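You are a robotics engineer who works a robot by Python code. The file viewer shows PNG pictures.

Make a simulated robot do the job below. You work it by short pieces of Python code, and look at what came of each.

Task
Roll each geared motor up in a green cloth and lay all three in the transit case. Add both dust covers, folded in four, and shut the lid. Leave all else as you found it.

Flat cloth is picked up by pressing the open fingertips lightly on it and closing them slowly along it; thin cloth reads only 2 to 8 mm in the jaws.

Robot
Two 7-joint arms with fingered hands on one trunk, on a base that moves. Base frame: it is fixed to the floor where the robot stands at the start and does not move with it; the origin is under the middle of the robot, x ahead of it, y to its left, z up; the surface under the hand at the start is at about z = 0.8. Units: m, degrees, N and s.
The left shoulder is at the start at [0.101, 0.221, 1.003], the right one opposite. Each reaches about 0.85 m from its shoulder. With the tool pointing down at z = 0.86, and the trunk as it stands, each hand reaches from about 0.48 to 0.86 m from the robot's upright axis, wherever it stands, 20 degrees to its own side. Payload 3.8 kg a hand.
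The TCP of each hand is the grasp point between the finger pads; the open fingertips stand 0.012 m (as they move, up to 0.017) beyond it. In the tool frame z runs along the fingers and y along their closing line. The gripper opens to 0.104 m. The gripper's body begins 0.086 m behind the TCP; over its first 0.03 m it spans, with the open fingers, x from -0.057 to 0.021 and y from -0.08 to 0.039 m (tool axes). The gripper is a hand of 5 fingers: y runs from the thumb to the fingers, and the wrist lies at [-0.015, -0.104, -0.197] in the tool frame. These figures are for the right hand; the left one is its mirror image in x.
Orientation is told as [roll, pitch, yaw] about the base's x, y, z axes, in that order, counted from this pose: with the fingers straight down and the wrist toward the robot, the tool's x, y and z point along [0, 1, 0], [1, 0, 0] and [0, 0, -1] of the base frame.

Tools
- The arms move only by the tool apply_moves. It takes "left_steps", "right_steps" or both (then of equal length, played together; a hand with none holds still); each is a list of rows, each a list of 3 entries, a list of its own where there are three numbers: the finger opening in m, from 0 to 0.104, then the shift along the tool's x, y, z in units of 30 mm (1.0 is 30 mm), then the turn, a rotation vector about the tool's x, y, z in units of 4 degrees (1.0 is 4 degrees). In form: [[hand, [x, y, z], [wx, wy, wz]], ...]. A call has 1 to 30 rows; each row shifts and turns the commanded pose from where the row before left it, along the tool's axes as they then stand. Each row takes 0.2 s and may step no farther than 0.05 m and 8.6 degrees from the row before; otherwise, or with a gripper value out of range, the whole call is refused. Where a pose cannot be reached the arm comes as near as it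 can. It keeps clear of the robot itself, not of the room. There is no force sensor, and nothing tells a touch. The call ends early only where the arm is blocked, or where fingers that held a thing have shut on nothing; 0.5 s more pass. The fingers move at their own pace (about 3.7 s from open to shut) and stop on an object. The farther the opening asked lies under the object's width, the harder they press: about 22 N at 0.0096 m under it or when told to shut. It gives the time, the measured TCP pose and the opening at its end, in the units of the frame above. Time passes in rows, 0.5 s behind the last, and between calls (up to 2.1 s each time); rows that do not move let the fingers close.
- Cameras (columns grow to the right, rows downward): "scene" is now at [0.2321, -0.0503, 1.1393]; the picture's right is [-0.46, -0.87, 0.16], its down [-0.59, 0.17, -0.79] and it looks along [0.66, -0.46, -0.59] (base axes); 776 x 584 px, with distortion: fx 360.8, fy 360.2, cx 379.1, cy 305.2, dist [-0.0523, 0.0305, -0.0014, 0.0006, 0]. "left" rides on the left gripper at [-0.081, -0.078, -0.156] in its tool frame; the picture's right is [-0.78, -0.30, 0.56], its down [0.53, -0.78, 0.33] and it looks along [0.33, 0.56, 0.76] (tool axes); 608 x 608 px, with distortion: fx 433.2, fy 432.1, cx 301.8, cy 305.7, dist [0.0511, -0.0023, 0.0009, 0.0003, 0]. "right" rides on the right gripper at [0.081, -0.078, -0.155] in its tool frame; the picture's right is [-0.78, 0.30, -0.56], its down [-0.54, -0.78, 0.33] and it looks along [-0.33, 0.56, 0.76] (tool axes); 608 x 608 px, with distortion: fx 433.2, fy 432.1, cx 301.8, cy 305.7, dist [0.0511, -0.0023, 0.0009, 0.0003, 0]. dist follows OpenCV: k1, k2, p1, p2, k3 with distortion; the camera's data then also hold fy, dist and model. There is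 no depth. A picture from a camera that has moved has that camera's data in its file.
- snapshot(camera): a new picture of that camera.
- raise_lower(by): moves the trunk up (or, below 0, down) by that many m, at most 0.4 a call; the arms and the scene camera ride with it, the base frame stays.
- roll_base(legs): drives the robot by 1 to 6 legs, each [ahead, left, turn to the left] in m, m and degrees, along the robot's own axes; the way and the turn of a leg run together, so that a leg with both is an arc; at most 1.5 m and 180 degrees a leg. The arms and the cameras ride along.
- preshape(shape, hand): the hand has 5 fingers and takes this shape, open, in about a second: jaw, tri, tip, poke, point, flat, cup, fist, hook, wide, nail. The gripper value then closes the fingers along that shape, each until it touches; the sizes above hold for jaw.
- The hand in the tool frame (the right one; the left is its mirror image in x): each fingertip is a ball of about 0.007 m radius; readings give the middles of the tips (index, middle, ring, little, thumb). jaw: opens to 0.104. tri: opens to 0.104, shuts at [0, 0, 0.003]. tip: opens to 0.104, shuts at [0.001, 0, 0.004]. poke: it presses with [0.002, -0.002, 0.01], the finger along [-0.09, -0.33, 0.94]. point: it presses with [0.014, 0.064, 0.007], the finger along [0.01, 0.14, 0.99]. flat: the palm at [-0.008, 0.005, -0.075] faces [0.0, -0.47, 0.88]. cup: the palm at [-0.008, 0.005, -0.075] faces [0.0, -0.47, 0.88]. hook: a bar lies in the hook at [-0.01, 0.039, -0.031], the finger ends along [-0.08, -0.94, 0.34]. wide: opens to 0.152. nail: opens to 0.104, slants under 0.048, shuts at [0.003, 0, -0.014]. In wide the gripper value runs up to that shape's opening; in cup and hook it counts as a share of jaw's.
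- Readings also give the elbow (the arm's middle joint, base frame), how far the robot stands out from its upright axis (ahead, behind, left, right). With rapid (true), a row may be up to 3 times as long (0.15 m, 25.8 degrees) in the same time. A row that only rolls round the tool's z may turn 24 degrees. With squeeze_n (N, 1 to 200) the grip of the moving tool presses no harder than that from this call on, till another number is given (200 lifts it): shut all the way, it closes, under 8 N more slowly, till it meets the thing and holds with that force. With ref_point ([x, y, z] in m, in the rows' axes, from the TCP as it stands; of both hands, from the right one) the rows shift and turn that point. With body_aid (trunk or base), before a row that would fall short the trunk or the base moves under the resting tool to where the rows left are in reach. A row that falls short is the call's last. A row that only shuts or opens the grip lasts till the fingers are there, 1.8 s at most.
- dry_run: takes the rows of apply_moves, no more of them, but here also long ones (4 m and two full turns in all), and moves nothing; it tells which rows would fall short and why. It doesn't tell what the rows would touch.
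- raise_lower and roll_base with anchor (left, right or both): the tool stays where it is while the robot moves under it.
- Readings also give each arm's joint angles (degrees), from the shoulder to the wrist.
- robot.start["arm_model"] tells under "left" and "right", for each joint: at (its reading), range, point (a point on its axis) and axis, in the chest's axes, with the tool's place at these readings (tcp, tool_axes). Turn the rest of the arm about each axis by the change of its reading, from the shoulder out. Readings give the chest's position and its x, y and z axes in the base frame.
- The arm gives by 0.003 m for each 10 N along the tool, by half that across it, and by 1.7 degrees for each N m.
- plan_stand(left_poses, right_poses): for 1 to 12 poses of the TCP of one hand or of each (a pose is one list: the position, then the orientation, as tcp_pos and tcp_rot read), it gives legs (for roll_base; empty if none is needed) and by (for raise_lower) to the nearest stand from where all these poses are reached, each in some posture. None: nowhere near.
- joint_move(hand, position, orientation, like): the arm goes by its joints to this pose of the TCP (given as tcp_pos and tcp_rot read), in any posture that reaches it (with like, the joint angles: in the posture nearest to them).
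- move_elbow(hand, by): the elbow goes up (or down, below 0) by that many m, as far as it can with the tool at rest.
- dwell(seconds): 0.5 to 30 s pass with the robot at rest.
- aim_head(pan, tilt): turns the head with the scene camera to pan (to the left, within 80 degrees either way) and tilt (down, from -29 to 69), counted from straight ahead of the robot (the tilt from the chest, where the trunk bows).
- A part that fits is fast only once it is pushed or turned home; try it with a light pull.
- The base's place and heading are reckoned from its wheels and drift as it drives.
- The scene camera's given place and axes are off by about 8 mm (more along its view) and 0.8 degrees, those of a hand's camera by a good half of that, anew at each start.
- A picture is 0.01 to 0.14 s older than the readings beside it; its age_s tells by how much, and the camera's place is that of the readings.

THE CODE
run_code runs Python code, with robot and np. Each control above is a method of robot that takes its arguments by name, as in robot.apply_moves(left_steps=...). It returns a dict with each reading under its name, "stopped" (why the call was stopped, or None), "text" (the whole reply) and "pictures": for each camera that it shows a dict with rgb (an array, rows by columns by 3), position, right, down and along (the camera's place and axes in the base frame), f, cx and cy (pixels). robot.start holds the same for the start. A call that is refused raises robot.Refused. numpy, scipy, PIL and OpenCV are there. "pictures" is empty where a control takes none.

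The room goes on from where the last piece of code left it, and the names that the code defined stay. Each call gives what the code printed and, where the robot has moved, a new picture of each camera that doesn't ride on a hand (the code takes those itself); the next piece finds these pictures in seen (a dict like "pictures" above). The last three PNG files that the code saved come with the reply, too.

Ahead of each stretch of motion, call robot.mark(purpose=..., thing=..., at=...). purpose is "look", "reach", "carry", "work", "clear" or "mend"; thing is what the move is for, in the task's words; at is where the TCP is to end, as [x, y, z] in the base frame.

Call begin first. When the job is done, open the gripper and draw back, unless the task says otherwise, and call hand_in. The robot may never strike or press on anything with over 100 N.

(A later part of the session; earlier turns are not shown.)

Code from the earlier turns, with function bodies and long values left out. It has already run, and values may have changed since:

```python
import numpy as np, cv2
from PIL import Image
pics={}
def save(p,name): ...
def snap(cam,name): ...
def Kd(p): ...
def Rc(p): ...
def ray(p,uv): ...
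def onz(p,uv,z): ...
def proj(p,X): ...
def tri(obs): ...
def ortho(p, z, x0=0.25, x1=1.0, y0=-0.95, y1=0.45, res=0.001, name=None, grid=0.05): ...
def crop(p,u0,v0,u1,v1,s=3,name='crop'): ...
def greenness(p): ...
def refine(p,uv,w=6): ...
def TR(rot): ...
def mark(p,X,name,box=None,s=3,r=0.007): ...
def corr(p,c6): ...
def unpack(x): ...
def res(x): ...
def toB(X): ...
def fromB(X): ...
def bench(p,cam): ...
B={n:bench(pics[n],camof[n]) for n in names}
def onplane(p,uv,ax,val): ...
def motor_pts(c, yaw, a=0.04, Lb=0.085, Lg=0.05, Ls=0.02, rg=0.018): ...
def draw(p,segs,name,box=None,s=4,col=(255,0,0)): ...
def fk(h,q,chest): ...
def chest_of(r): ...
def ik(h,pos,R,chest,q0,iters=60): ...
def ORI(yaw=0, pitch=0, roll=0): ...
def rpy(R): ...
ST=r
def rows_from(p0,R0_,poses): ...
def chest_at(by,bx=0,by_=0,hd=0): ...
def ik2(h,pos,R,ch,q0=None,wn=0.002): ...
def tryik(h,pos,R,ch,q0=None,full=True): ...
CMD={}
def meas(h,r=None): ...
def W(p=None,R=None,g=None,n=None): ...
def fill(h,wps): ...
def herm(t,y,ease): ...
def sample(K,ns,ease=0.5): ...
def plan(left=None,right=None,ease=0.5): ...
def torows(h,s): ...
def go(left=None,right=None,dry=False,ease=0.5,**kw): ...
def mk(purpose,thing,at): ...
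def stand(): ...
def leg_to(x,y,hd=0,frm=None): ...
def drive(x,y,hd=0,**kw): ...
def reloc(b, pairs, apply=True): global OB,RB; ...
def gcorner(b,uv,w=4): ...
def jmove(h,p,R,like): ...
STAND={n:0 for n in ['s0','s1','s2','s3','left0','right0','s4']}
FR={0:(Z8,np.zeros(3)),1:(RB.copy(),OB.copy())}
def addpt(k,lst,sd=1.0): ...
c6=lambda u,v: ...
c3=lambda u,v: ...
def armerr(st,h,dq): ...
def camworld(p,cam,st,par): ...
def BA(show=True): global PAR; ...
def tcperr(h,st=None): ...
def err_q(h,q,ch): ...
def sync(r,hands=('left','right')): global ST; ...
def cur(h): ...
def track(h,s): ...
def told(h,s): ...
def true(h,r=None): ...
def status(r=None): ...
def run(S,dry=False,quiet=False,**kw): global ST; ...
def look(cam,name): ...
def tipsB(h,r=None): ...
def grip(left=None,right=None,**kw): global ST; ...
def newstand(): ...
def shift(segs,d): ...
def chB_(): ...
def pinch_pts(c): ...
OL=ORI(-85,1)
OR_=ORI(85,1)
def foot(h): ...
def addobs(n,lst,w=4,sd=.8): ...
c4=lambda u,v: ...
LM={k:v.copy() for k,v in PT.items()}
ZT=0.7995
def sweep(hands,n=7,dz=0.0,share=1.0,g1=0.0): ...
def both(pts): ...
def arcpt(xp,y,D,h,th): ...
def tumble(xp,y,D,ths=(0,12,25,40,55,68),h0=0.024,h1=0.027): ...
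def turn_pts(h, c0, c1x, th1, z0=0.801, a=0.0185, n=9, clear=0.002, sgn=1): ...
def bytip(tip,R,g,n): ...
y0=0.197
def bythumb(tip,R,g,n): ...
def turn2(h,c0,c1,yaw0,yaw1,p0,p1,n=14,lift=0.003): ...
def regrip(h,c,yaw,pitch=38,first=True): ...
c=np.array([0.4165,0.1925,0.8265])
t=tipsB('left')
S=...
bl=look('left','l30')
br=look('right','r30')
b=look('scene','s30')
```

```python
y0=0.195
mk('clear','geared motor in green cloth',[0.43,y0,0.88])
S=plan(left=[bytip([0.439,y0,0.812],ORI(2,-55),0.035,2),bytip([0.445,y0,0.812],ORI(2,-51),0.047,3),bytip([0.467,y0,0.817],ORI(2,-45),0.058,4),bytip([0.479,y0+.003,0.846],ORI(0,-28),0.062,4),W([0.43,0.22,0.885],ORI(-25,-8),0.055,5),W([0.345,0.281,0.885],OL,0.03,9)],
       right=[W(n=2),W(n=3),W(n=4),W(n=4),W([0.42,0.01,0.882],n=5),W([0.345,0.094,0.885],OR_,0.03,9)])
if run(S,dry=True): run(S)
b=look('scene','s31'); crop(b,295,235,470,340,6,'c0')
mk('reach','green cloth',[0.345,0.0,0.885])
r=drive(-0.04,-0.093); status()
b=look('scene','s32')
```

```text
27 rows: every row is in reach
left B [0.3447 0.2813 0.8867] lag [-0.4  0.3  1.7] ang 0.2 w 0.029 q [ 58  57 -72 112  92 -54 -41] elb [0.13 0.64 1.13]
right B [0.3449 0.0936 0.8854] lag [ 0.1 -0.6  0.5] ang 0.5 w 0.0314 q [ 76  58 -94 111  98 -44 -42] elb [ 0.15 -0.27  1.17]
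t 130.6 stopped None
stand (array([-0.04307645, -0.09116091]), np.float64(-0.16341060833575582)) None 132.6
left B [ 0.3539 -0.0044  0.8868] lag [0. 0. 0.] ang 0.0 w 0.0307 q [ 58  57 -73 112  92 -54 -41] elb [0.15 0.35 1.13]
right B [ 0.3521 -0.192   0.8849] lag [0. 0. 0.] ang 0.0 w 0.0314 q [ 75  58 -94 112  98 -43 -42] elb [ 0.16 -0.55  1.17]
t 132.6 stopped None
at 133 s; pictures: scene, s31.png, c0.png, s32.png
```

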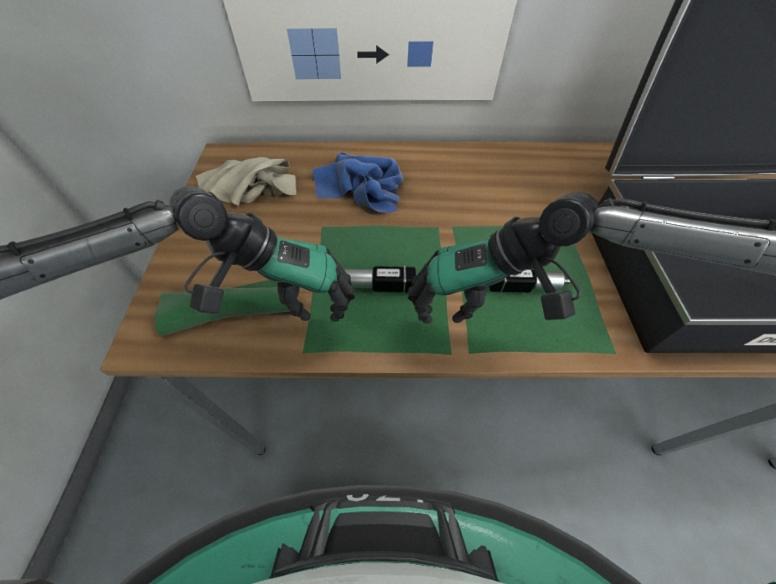

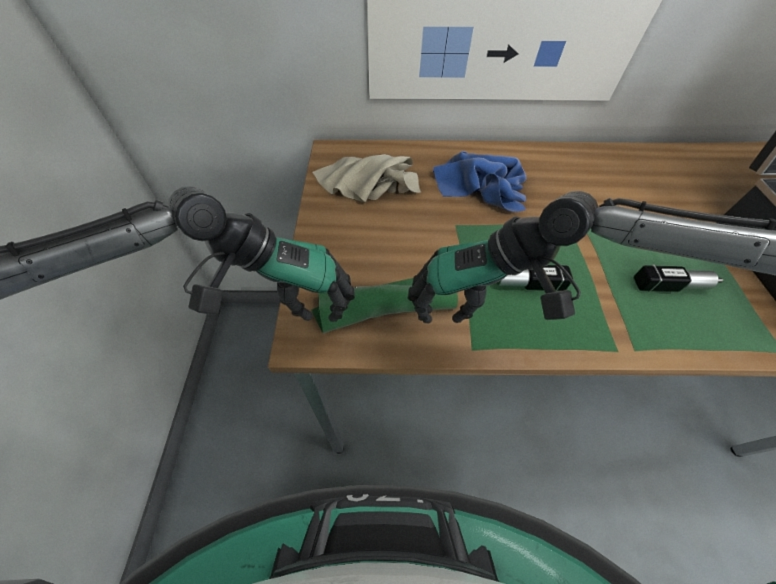

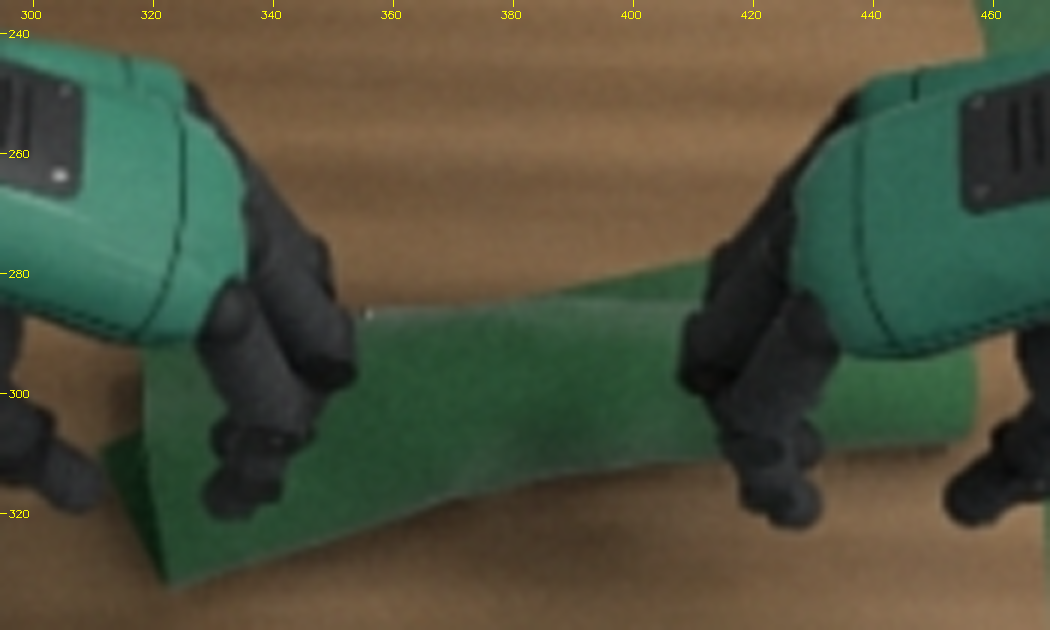

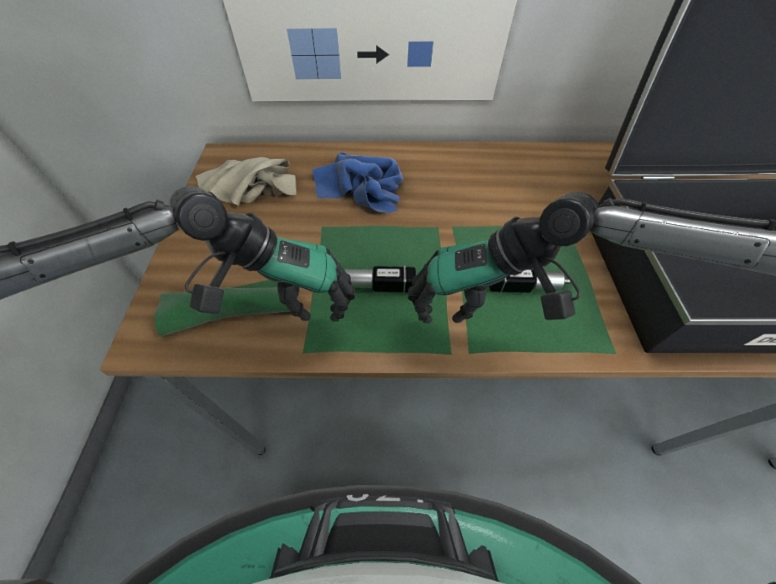

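```python
def reloc_auto(n,ks,w=5):
    b=B[n]; pairs=[]
    for k in ks:
        u0=proj(b,LM[k])
        if 10<u0[0]<766 and 10<u0[1]<574:
            u=refine(b,u0,w) if k[0] in 'ABC' else gcorner(b,u0,w)
            if np.abs(u-u0).max()>1e-3: pairs.append((k,u))
    print([k for k,u in pairs]); reloc(b,[(LM[k],u) for k,u in pairs]); newstand(); STAND[n]=max(FR); return pairs
pairs=reloc_auto('s32',['Bfl','Bfr','Bnl','Bnr','Cfl','Cnl','Cnr','pbl','pbr'])
b=B['s32']; print('case corner',onz(b,gcorner(b,(645,352)),ZT),'motor',onz(b,[(374,268),(415,268),(374,291),(400,291)],0.838))
QL,QR=pinch_pts('B'); QL[2]=QR[2]=0.811
mk('reach','green cloth',QL)
go(left=[W(QL+[0,0,0.02],n=5)],right=[W(QR+[0,0,0.02],n=5)])
bl=look('left','l33'); br=look('right','r33')
mark(bl,np.vstack([foot('left'),LM['Bnl']]),'m0',(200,250,450,520),2); mark(br,np.vstack([foot('right'),LM['Bnr']]),'m1',(160,250,410,520),2)
```

```text
['Bfl', 'Bfr', 'Bnl', 'Bnr', 'Cfl', 'Cnl', 'Cnr', 'pbl', 'pbr']
reloc mm [-0.  -1.3] deg 0.02 res [-0.5 -0.2  0.3 -0.2 -0.5  0.4  0.6  0.1 -0.3 -0.1 -0.1  0.   0.2 -0.1
  0.4 -0.3  0.  -0.6]
case corner [ 0.33111417 -0.55022734  0.7995    ] motor [[ 0.48321011 -0.08641058  0.838     ]
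 [ 0.48335647 -0.16140718  0.838     ]
 [ 0.43116641 -0.08717295  0.838     ]
 [ 0.43126976 -0.13264185  0.838     ]]
left B [0.3424 0.0048 0.8312] lag [0.3 2.5 0.2] ang 0.3 w 0.0307 q [ 52  56 -75 108  89 -48 -46] elb [0.14 0.35 1.11]
right B [ 0.342  -0.1838  0.8313] lag [0.5 2.5 0.3] ang 0.4 w 0.0314 q [ 70  55 -96 108  94 -38 -43] elb [ 0.16 -0.54  1.15]
t 134.6 stopped None
at 135 s; pictures: scene, r33.png, m0.png, m1.png
```

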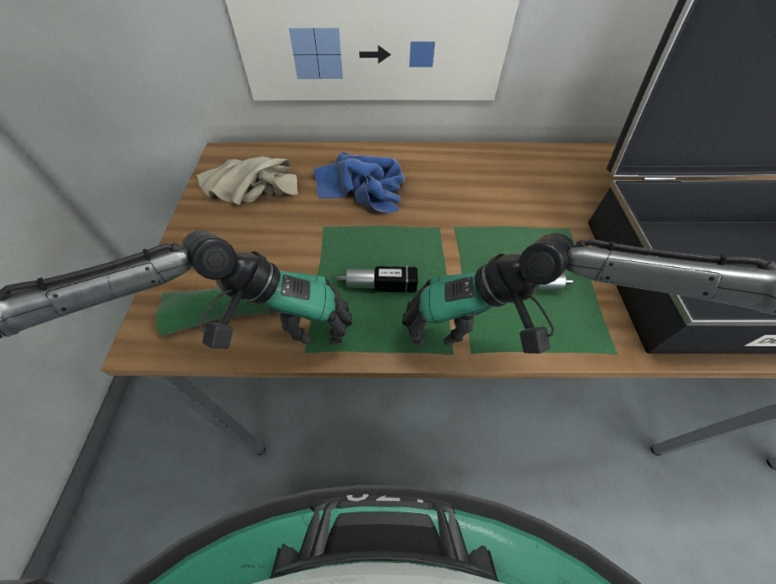

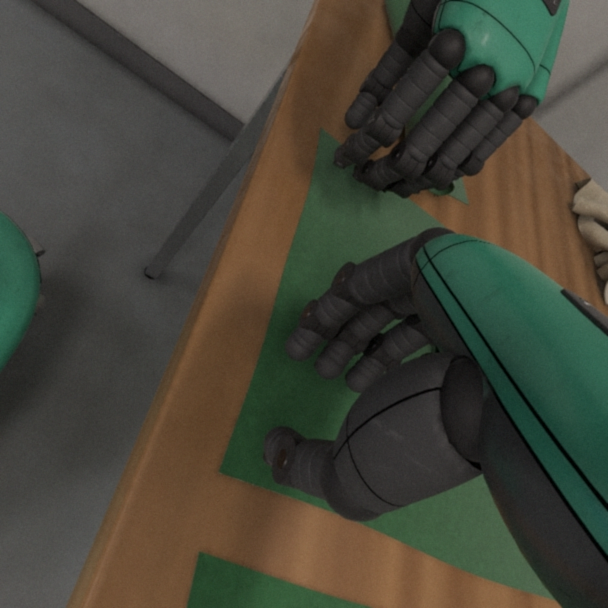

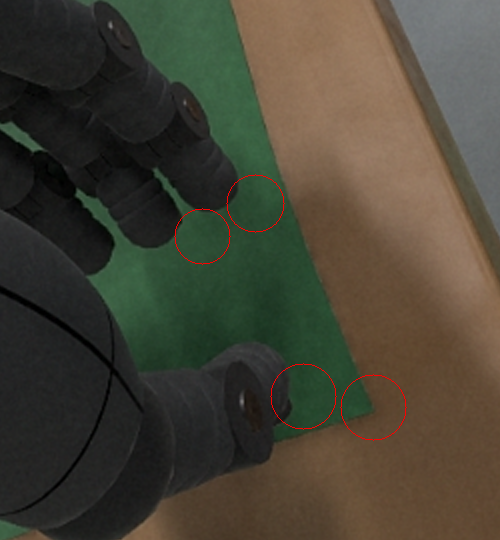

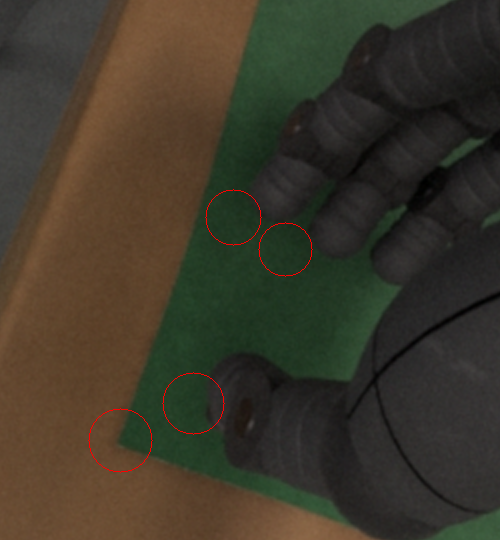

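```python
def resync():
    r=robot.snapshot(camera='scene'); sync(r if 'left_tcp_pos' in r else ST); return r
r=resync(); print('left_tcp_pos' in r)
mk('reach','green cloth',QL)
go(left=[W(QL,n=4)],right=[W(QR,n=4)],ease=0.3)
mk('work','green cloth',QL)
run(sweep(['left','right'],dz=0.0004,share=0.9))
print(ST['left_fingertips'],ST['right_fingertips'])
yl=cur('left')[0][1]; yr=cur('right')[0][1]
mk('work','green cloth',[0.513,yl,0.83])
go(left=[W([0.349,yl,0.835],n=3),W([0.367,yl,0.86],n=3)],right=[W([0.349,yr,0.835],n=3),W([0.367,yr,0.86],n=3)])
bl=look('left','l34'); br=look('right','r34')
```

```text
False
left B [0.3422 0.0021 0.8125] lag [ 0.  -0.3  1.6] ang 0.1 w 0.031 q [ 50  55 -75 106  88 -47 -47] elb [0.14 0.35 1.1 ]
right B [ 0.3412 -0.1865  0.8128] lag [-0.3 -0.2  1.8] ang 0.2 w 0.0317 q [ 68  54 -97 106  94 -37 -45] elb [ 0.16 -0.54  1.14]
t 135.9 stopped None
left B [ 0.3423 -0.0102  0.812 ] lag [-0.8 -0.5  0.6] ang 0.1 w 0.0059 q [ 51  53 -76 106  87 -47 -45] elb [0.14 0.34 1.1 ]
right B [ 0.3431 -0.1748  0.8135] lag [ 0.4 -0.6  2.2] ang 0.2 w 0.0 q [ 69  52 -98 105  93 -36 -43] elb [ 0.17 -0.53  1.14]
t 138.2 stopped None
[[-0.0075, 0.0117, 0.0038], [0.011, 0.0069, 0.0018], [0.028, 0.0063, 0.0002], [0.0425, 0.008, -0.0123], [-0.0009, 0.0001, -0.0008]] [[0.0068, 0.0016, 0.0037], [-0.0108, 0.0009, 0.0051], [-0.0285, -0.0001, 0.0001], [-0.0429, 0.0017, -0.0119], [-0.0014, -0.0046, 0.0035]]
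left B [ 0.3666 -0.0093  0.8597] lag [-0.4  0.3 -0.2] ang 0.1 w 0.004 q [ 56  53 -74 106  91 -52 -44] elb [0.16 0.34 1.11]
right B [ 0.3671 -0.1749  0.8593] lag [-0.  -0.7 -0.7] ang 0.1 w 0.0 q [ 73  52 -94 105  97 -42 -43] elb [ 0.17 -0.53  1.15]
t 140.2 stopped None
at 140 s; pictures: scene, l34.png, r34.png
```

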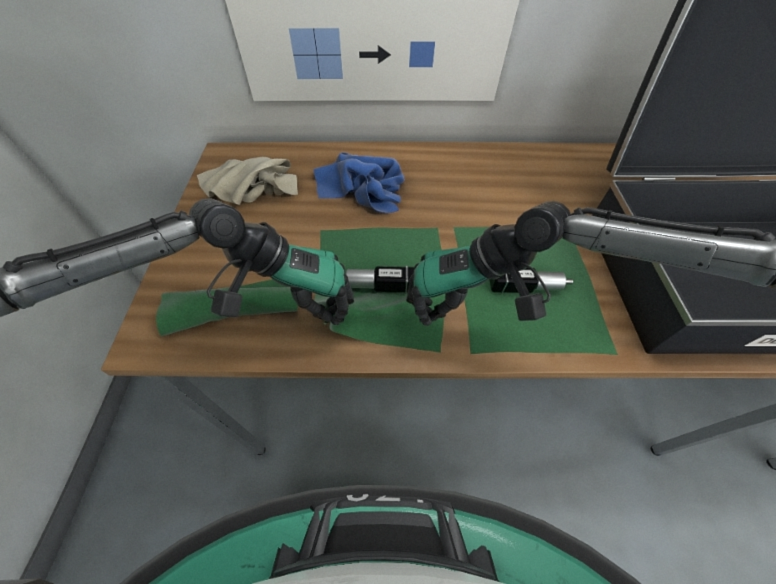

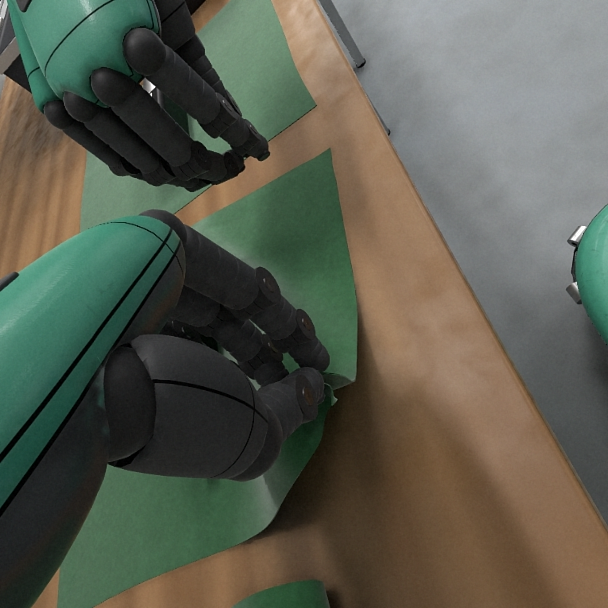

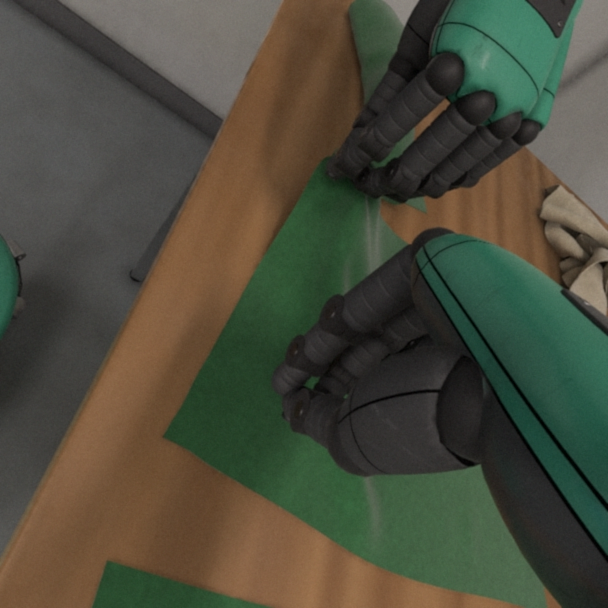

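```python
def resync():
    for h in ('left','right'): CMD[h]=meas(h,ST)
cR=tri([(br,refine(br,(163,437),4)),(bl,refine(bl,(330,148),4))]); print(cR)
print('side edge',onz(br,[(250,487),(330,540)],0.801),'near edge',tri([(br,(215,345)),(bl,(343,215))]))
c=cR[0]
th=np.array([c[0]+0.015,c[1]+0.009,0]); g=0.04
RR=ORI(86,-1)
Q=bythumb([th[0],th[1],0.8075],RR,g,3)['p']; print(Q)
mk('mend','green cloth',Q)
go(right=[W(Q+[0.003,0,0.025],RR,g,n=7),W(Q+[0,0,0.018],n=1)])
br=look('right','r35'); mark(br,foot('right'),'m1',(120,230,410,560),2)
```

```text
(array([ 0.3328, -0.1965,  0.7996]), [array([-0.5, -0.1]), array([-0.3,  0.1])])
side edge [[ 0.38337884 -0.20557167  0.801     ]
 [ 0.43742523 -0.21729002  0.801     ]] near edge (array([ 0.3431, -0.1397,  0.7943]), [array([-0.8, -0.3]), array([-0.7,  0.3])])
[ 0.34972166 -0.16001894  0.8100196 ]
left B [ 0.3666 -0.0094  0.8596] lag [-0.4  0.2 -0.3] ang 0.1 w 0.004 q [ 56  53 -74 106  91 -52 -44] elb [0.15 0.34 1.11]
right B [ 0.3493 -0.1601  0.8276] lag [-0.5 -0.3 -0.4] ang 0.3 w 0.0383 q [ 71  49 -98 104  93 -39 -41] elb [ 0.18 -0.52  1.14]
t 142.3 stopped None
at 142 s; pictures: scene, r35.png, m1.png
```

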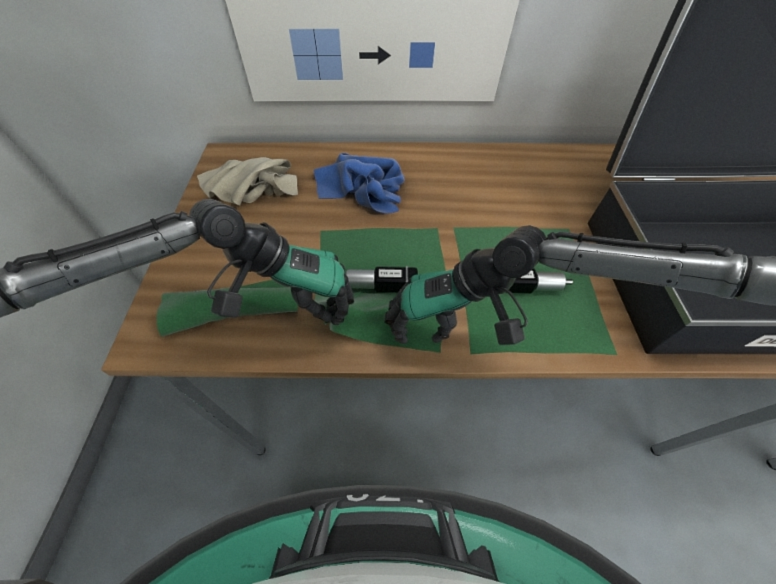

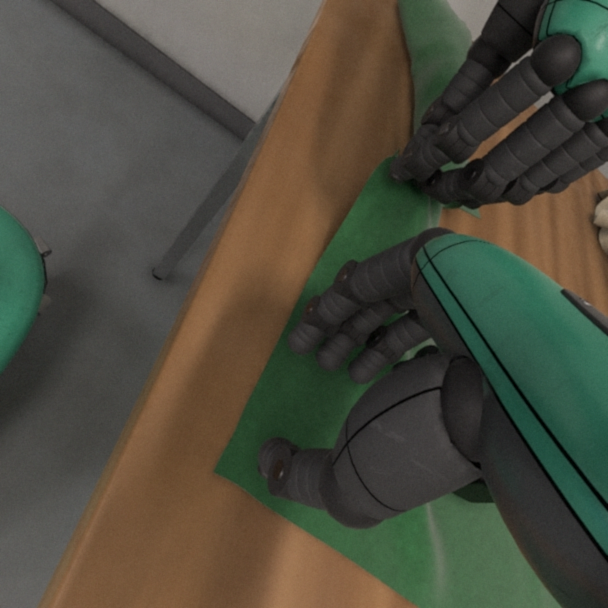

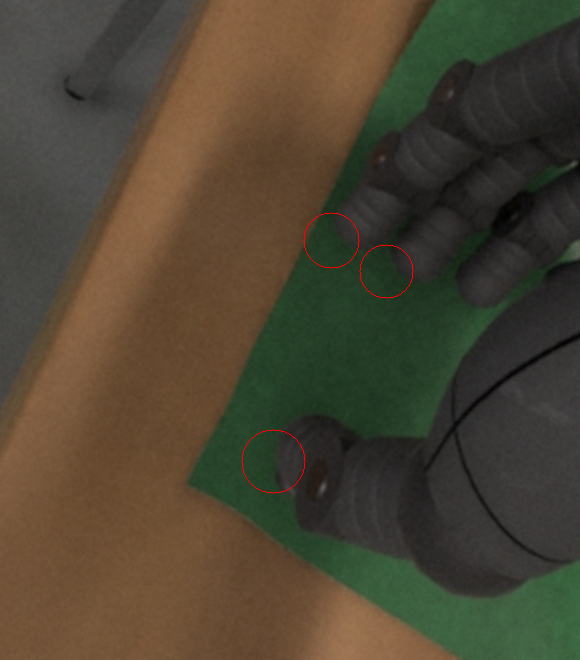

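```python
RR=ORI(81,-1.5); Q=np.array([0.3515,-0.1615,0.8105])
mk('mend','green cloth',Q)
go(right=[W(Q,RR,n=4)],ease=0.3); print(ST['right_fingertips'])
run(sweep(['right'],n=9,dz=0.0004,share=0.9)); print(ST['right_fingertips'])
br=look('right','r36'); bl=look('left','l36')
```

```text
left B [ 0.3662 -0.0094  0.8598] lag [-0.8  0.3 -0.1] ang 0.1 w 0.004 q [ 56  53 -74 106  91 -52 -44] elb [0.15 0.34 1.11]
right B [ 0.3516 -0.1605  0.8124] lag [0.1 0.8 2. ] ang 0.6 w 0.0389 q [ 70  49 -99 104  88 -36 -34] elb [ 0.18 -0.52  1.14]
t 143.6 stopped None
[[0.0055, 0.026, 0.0038], [-0.0118, 0.0267, 0.0038], [-0.0283, 0.027, 0.0], [-0.0428, 0.0299, -0.0109], [0.0002, -0.0278, 0.0031]]
left B [ 0.3663 -0.0096  0.8598] lag [-0.7  0.1 -0.1] ang 0.1 w 0.004 q [ 56  53 -74 106  91 -52 -44] elb [0.15 0.34 1.11]
right B [ 0.3544 -0.1447  0.8128] lag [0.3 0.1 2. ] ang 0.3 w 0.0043 q [ 70  46 -99 103  86 -36 -31] elb [ 0.19 -0.51  1.13]
t 146.3 stopped None
[[0.0067, 0.0105, 0.0042], [-0.01, 0.0057, 0.002], [-0.0277, 0.0052, 0.0002], [-0.043, 0.0066, -0.0123], [0.0013, -0.0018, -0.0002]]
at 147 s; pictures: scene, r36.png, l36.png
```

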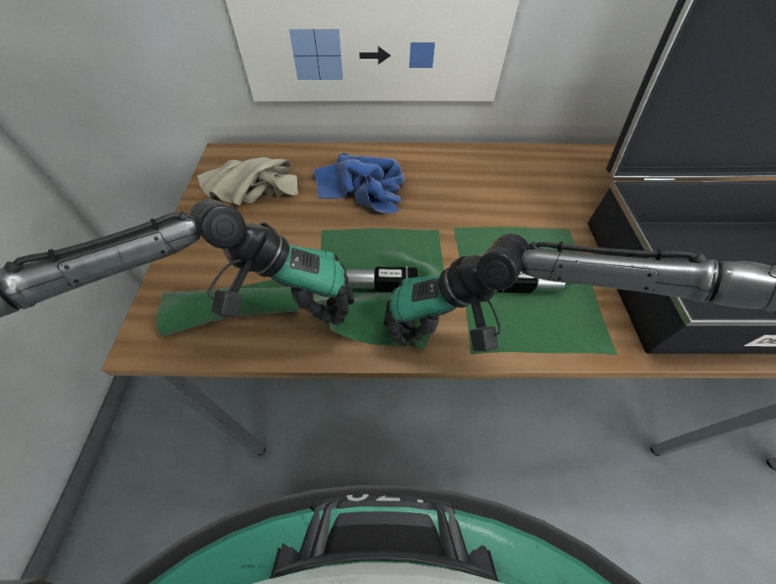

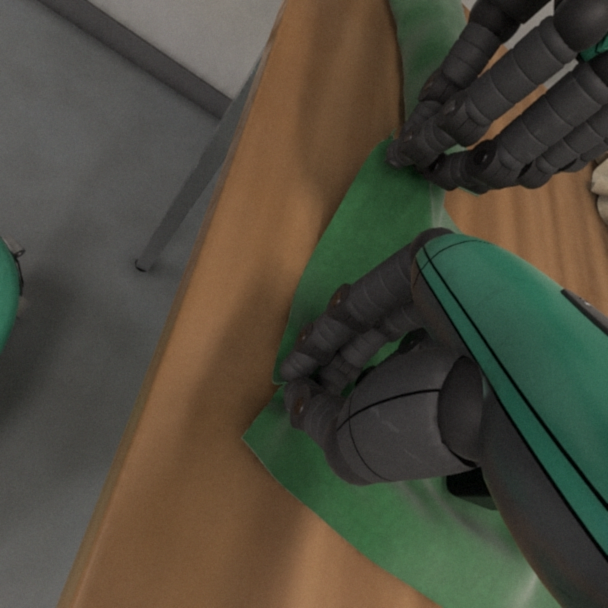

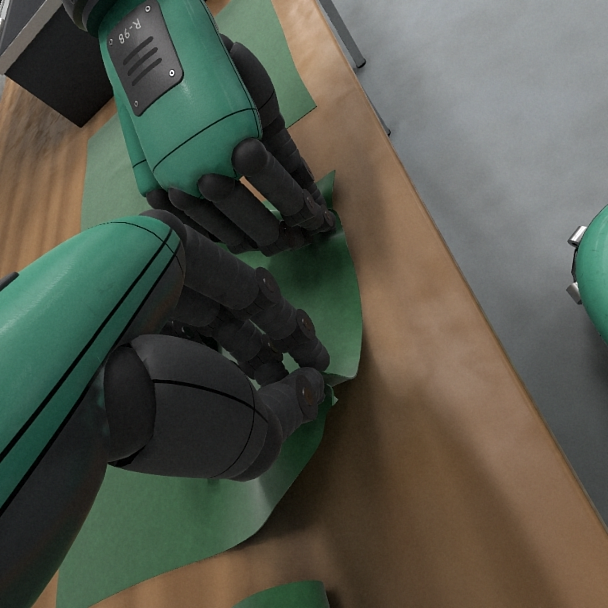

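```python
yl=-0.012; yr=-0.16
pts=both([(0.405,0.0,0.889,84,3,4),(0.454,0.0,0.899,82,6,4),(0.495,0.0,0.882,79,9,4),(0.512,0.0,0.855,76,12,3),(0.515,0.0,0.83,74,14,4)])
pts['left']=[W([0.369,-0.011,0.861],n=5)]+pts['left']; pts['right']=[W([0.369,-0.156,0.858],ORI(84,0),n=5)]+pts['right']
mk('work','green cloth',[0.515,yl,0.83])
S=plan(**pts)
if run(S,dry=True): run(S)
bl=look('left','l37'); br=look('right','r37'); b=look('scene','s37'); crop(b,290,190,490,330,5,'c0')
Image.fromarray(np.hstack([pics['l37']['rgb'],pics['r37']['rgb']])).save('c1.png')
```

```text
24 rows: every row is in reach
left B [ 0.5143 -0.0113  0.8292] lag [-0.7  0.8 -0.8] ang 0.3 w 0.004 q [ 64  21 -67  46 102 -68 -59] elb [0.24 0.21 1.1 ]
right B [ 0.5154 -0.1601  0.83  ] lag [ 0.6 -0.2  0.2] ang 0.2 w 0.004 q [ 71  19 -85  42 118 -62 -62] elb [ 0.25 -0.39  1.12]
t 151.9 stopped None
at 152 s; pictures: scene, s37.png, c0.png, c1.png
```

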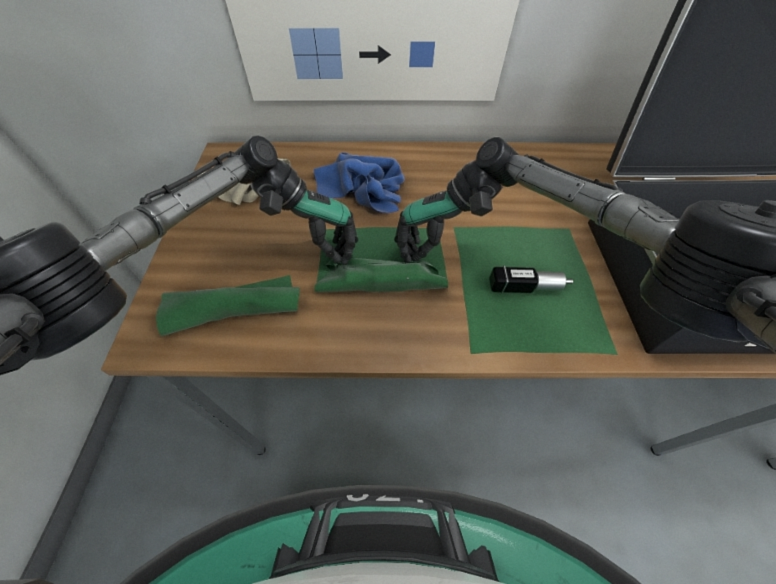

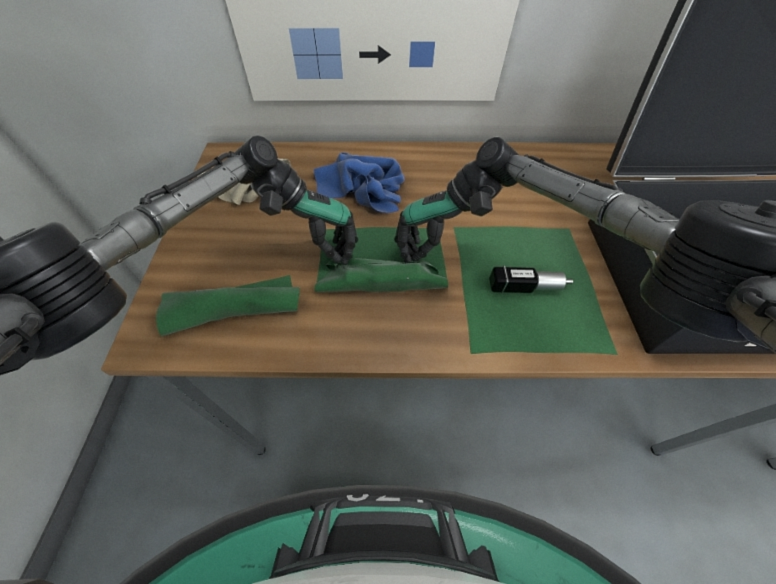

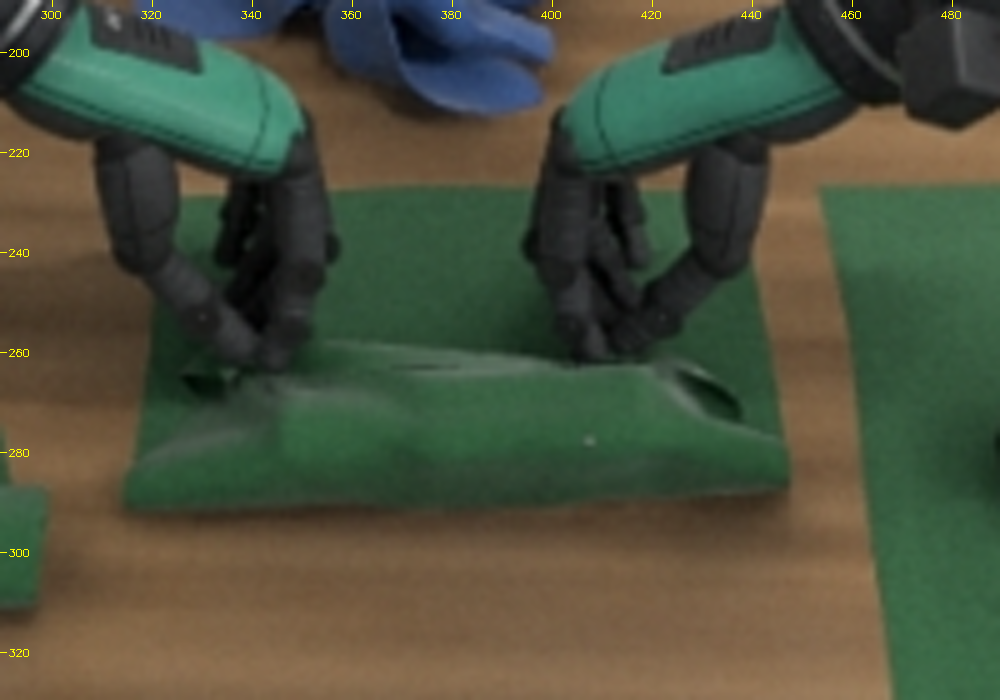

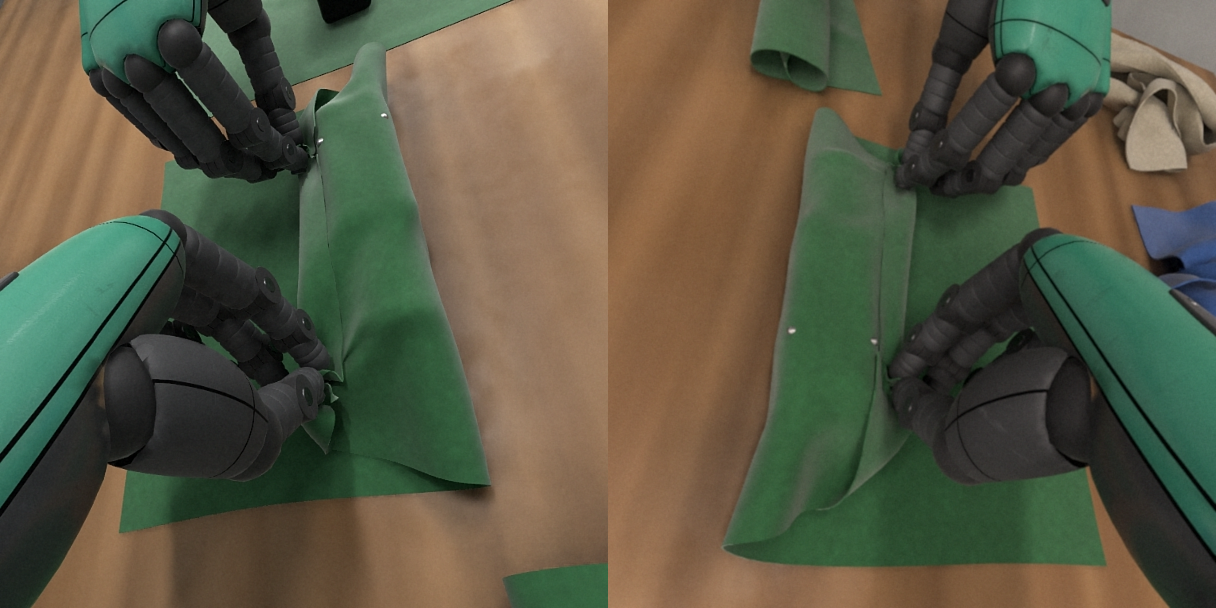

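```python
d1=tri([(bl,(384,115)),(br,(183.5,330)),(b,(407.5,277.5))]); d2=tri([(bl,(320.5,140.5)),(br,(266,341.5))]); print(d1,d2)
ring=(d1[0]+d2[0])/2; yawB=np.degrees(np.arctan2(*(d2[0]-d1[0])[[1,0]])); print(ring,yawB)
GB=np.array([ring[0]-0.038*np.sin(np.radians(yawB))*0.5,ring[1]+0.038,0.8275])
mk('clear','green cloth',[0.527,yl,0.845])
grip(left=0.022,right=0.022)
mk('reach','geared motor in green cloth',GB)
S=plan(left=[W([0.529,yl+0.008,0.842],ORI(-72,0,-8),n=3),W([0.515,0.035,0.885],ORI(-72,2,0),n=4),W([0.46,0.09,0.89],ORI(-72,6,0),n=9),W([0.44,0.103,0.888],ORI(-72,8),n=6)],
       right=[W([0.529,yr-0.008,0.842],ORI(70,0,8),n=3),W([0.515,-0.16,0.88],ORI(55,3,0),g=0.035,n=4),W(GB+[0,0,0.042],ORI(3,8),g=0.062,n=9),W(GB,ORI(0,8),n=6)])
if run(S,dry=True): run(S)
bl=look('left','l38'); br=look('right','r38')
```

```text
(array([ 0.4615, -0.1434,  0.8373]), [array([-1.3, -0.3]), array([-0.6, -0.2]), array([-0.1,  0.3])]) (array([ 0.4956, -0.1417,  0.8365]), [array([-1.3,  0.2]), array([-1.6, -0.1])])
[ 0.47855 -0.14255  0.8369 ] 2.8540249746704127
left B [ 0.5147 -0.0109  0.8292] lag [-0.3  1.1 -0.8] ang 0.4 w 0.0224 q [ 64  21 -67  46 102 -68 -58] elb [0.24 0.21 1.1 ]
right B [ 0.5155 -0.1603  0.8296] lag [ 0.6 -0.4 -0.2] ang 0.2 w 0.0218 q [ 71  19 -85  43 118 -62 -62] elb [ 0.25 -0.39  1.12]
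t 153.1 stopped None
22 rows: every row is in reach
left B [0.44   0.1037 0.887 ] lag [ 0.   0.5 -0.9] ang 0.3 w 0.0224 q [ 53  62 -63  94 109 -51 -58] elb [0.12 0.37 1.13]
right B [ 0.4777 -0.1043  0.8271] lag [ 0.2  0.1 -0.1] ang 0.4 w 0.0611 q [ 67  26 -96  95  17 -68  89] elb [ 0.23 -0.42  1.1 ]
t 158.0 stopped None
at 158 s; pictures: scene, l38.png, r38.png
```

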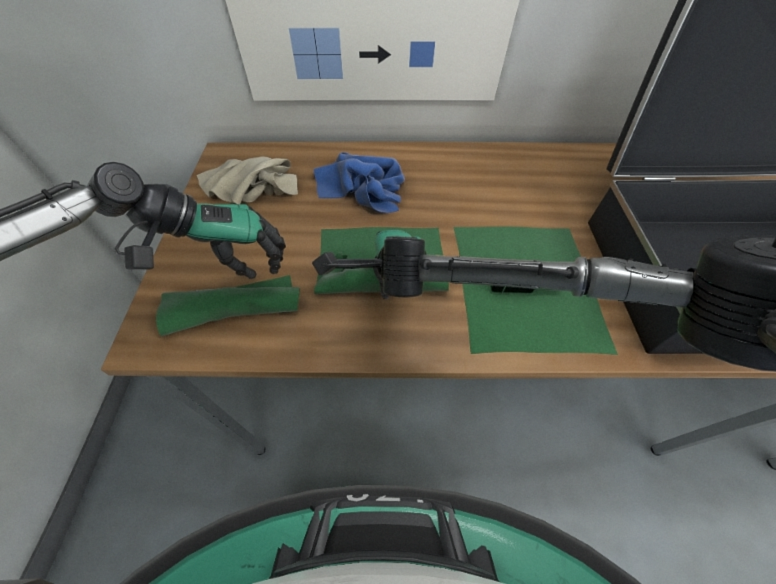

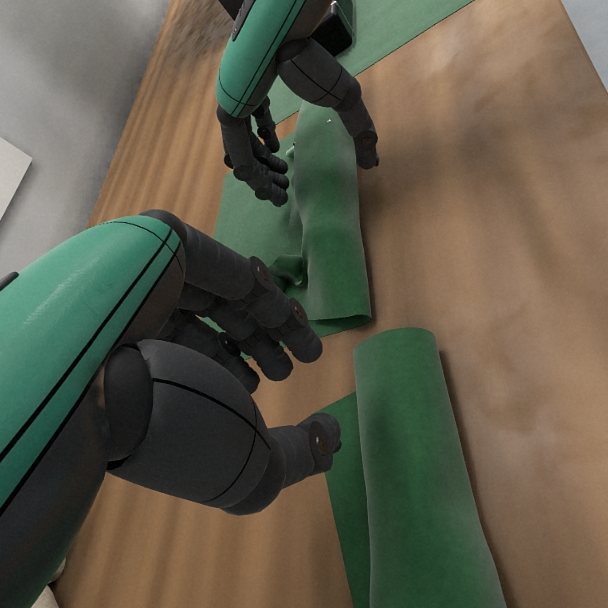

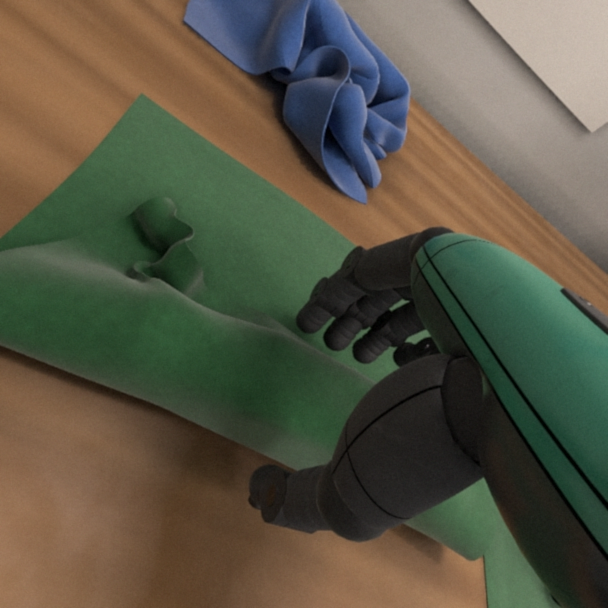

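```python
def release(h,c,yaw,back_yaw=None):
    u=np.array([np.cos(np.radians(yaw)),np.sin(np.radians(yaw)),0]); c=np.array([c[0],c[1],0]); Z=np.array([0,0,1.]); by=yaw if back_yaw is None else back_yaw
    return [bytip(c+u*0.019+Z*0.8115,ORI(yaw,-55),0.034,2),bytip(c+u*0.025+Z*0.8118,ORI(yaw,-51),0.046,3),bytip(c+u*0.047+Z*0.8165,ORI(yaw,-45),0.058,4),bytip(c+u*0.058+Z*0.844,ORI((yaw+by)/2,-28),0.064,4),bytip(c+u*0.048+Z*0.872,ORI(by,0),0.064,4)]
def three(n,box=(295,235,470,340)):
    global bl,br,b
    bl=look('left','l%d'%n); br=look('right','r%d'%n); b=look('scene','s%d'%n); crop(b,*box,6,'c0')
    Image.fromarray(np.hstack([bl['rgb'],br['rgb']])).save('c1.png')
grip(right=0.02); print(tipsB('right').round(4))
c1=np.array([0.428,-0.1045,0.829])
if 0.024<ST['right_width']<0.046:
    mk('work','geared motor in green cloth',c1)
    S=plan(right=turn2('right',np.array([0.4775,-0.1045,0.8195]),c1,0,0,8,-57,n=11),ease=1)
    if run(S,dry=True): run(S)
print(tipsB('right').round(4)); three(39)
```

```text
left B [0.4399 0.1035 0.887 ] lag [-0.1  0.3 -0.9] ang 0.3 w 0.0224 q [ 53  62 -63  94 109 -51 -58] elb [0.12 0.37 1.13]
right B [ 0.4774 -0.1043  0.8276] lag [-0.1  0.1  0.4] ang 0.3 w 0.0284 q [ 67  26 -96  95  17 -68  89] elb [ 0.23 -0.42  1.1 ]
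t 159.5 stopped None
[[ 0.4998 -0.0988  0.8271]
 [ 0.4973 -0.1151  0.8269]
 [ 0.4966 -0.1325  0.8294]
 [ 0.4922 -0.1478  0.8415]
 [ 0.4484 -0.1015  0.8195]]
11 rows: every row is in reach
left B [0.4398 0.1041 0.8869] lag [-0.2  0.9 -1. ] ang 0.3 w 0.0224 q [ 53  62 -63  95 109 -51 -58] elb [0.12 0.37 1.13]
right B [ 0.4368 -0.1031  0.8332] lag [1.3 1.4 0.9] ang 0.5 w 0.0254 q [ 72  -9 -80  17  80 -91  26] elb [ 0.25 -0.24  1.13]
t 162.3 stopped None
[[ 0.4462 -0.0968  0.8103]
 [ 0.4437 -0.114   0.8147]
 [ 0.4449 -0.1305  0.8204]
 [ 0.4541 -0.1452  0.8276]
 [ 0.4181 -0.0993  0.8539]]
at 163 s; pictures: scene, s39.png, c0.png, c1.png
```

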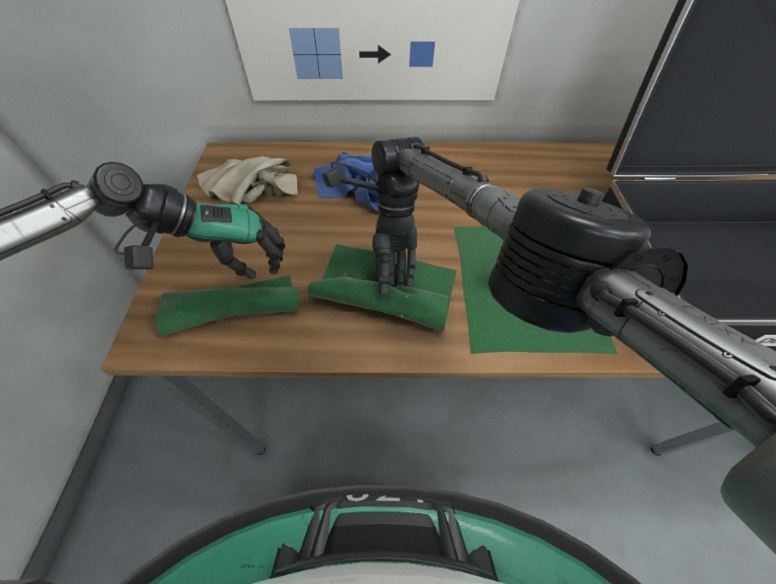

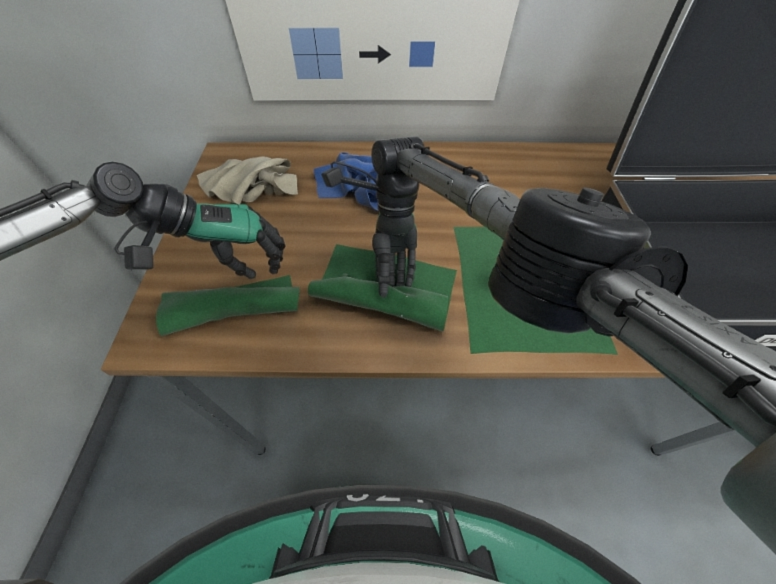

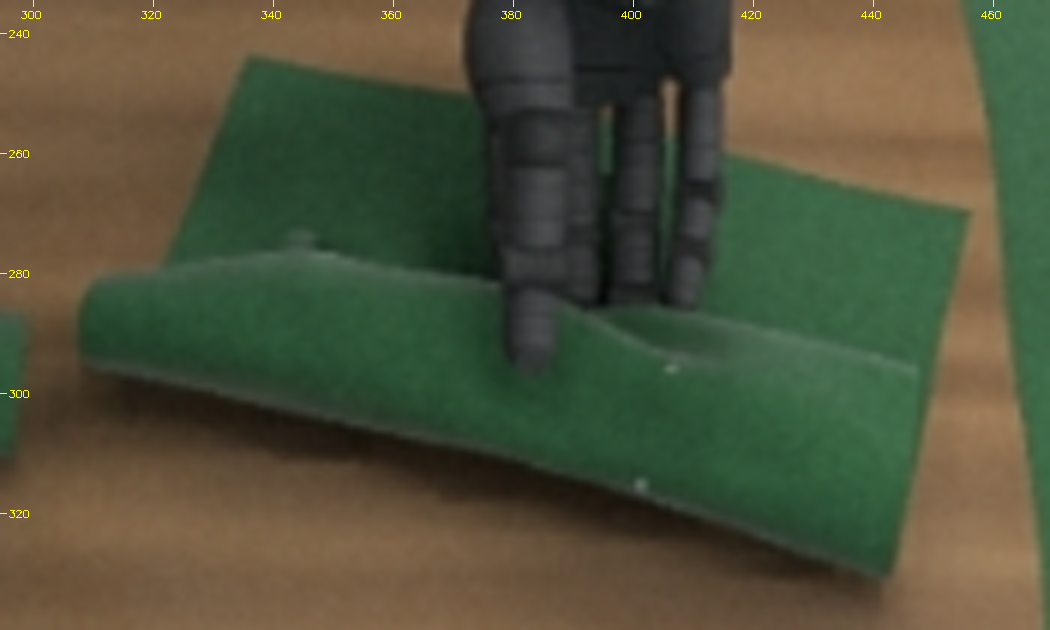

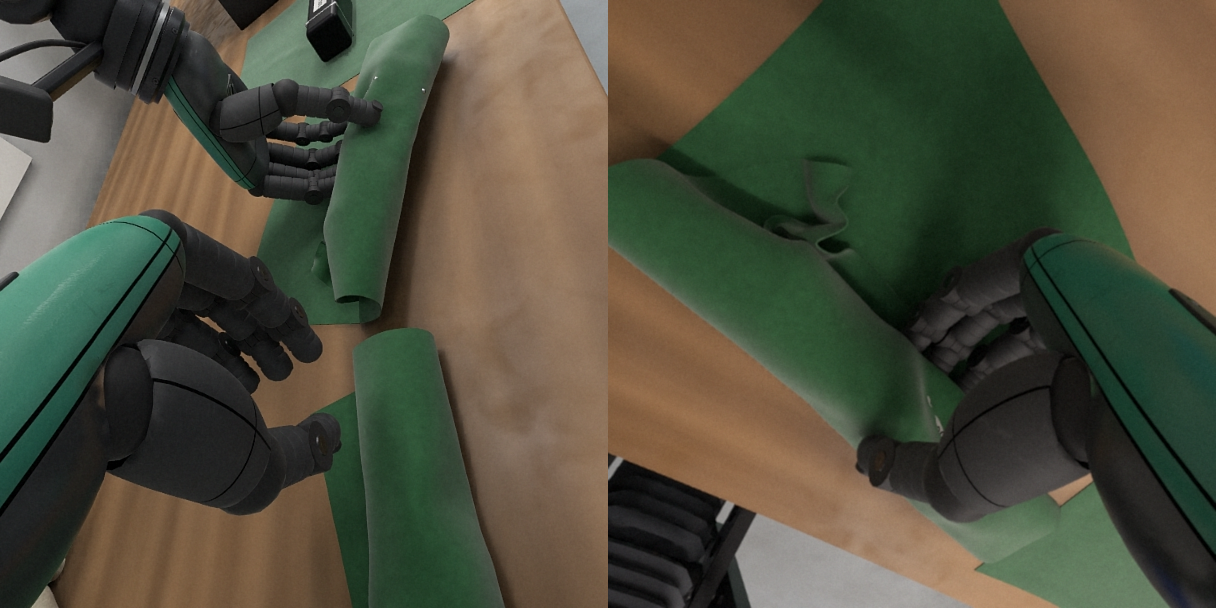

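```python
mk('work','geared motor in green cloth',[0.43,-0.105,0.875])
S=plan(right=release('right',[0.427,-0.103],0,-12))
if run(S,dry=True): run(S)
three(40)
```

```text
17 rows: every row is in reach
left B [0.4395 0.1038 0.8873] lag [-0.5  0.6 -0.6] ang 0.3 w 0.0224 q [ 53  62 -63  95 109 -51 -58] elb [0.12 0.37 1.13]
right B [ 0.4365 -0.0949  0.8762] lag [-0.4 -0.1  0.1] ang 0.5 w 0.0627 q [ 75  24 -96 101  33 -84  97] elb [ 0.25 -0.41  1.13]
t 166.5 stopped None
at 166 s; pictures: scene, s40.png, c0.png, c1.png
```

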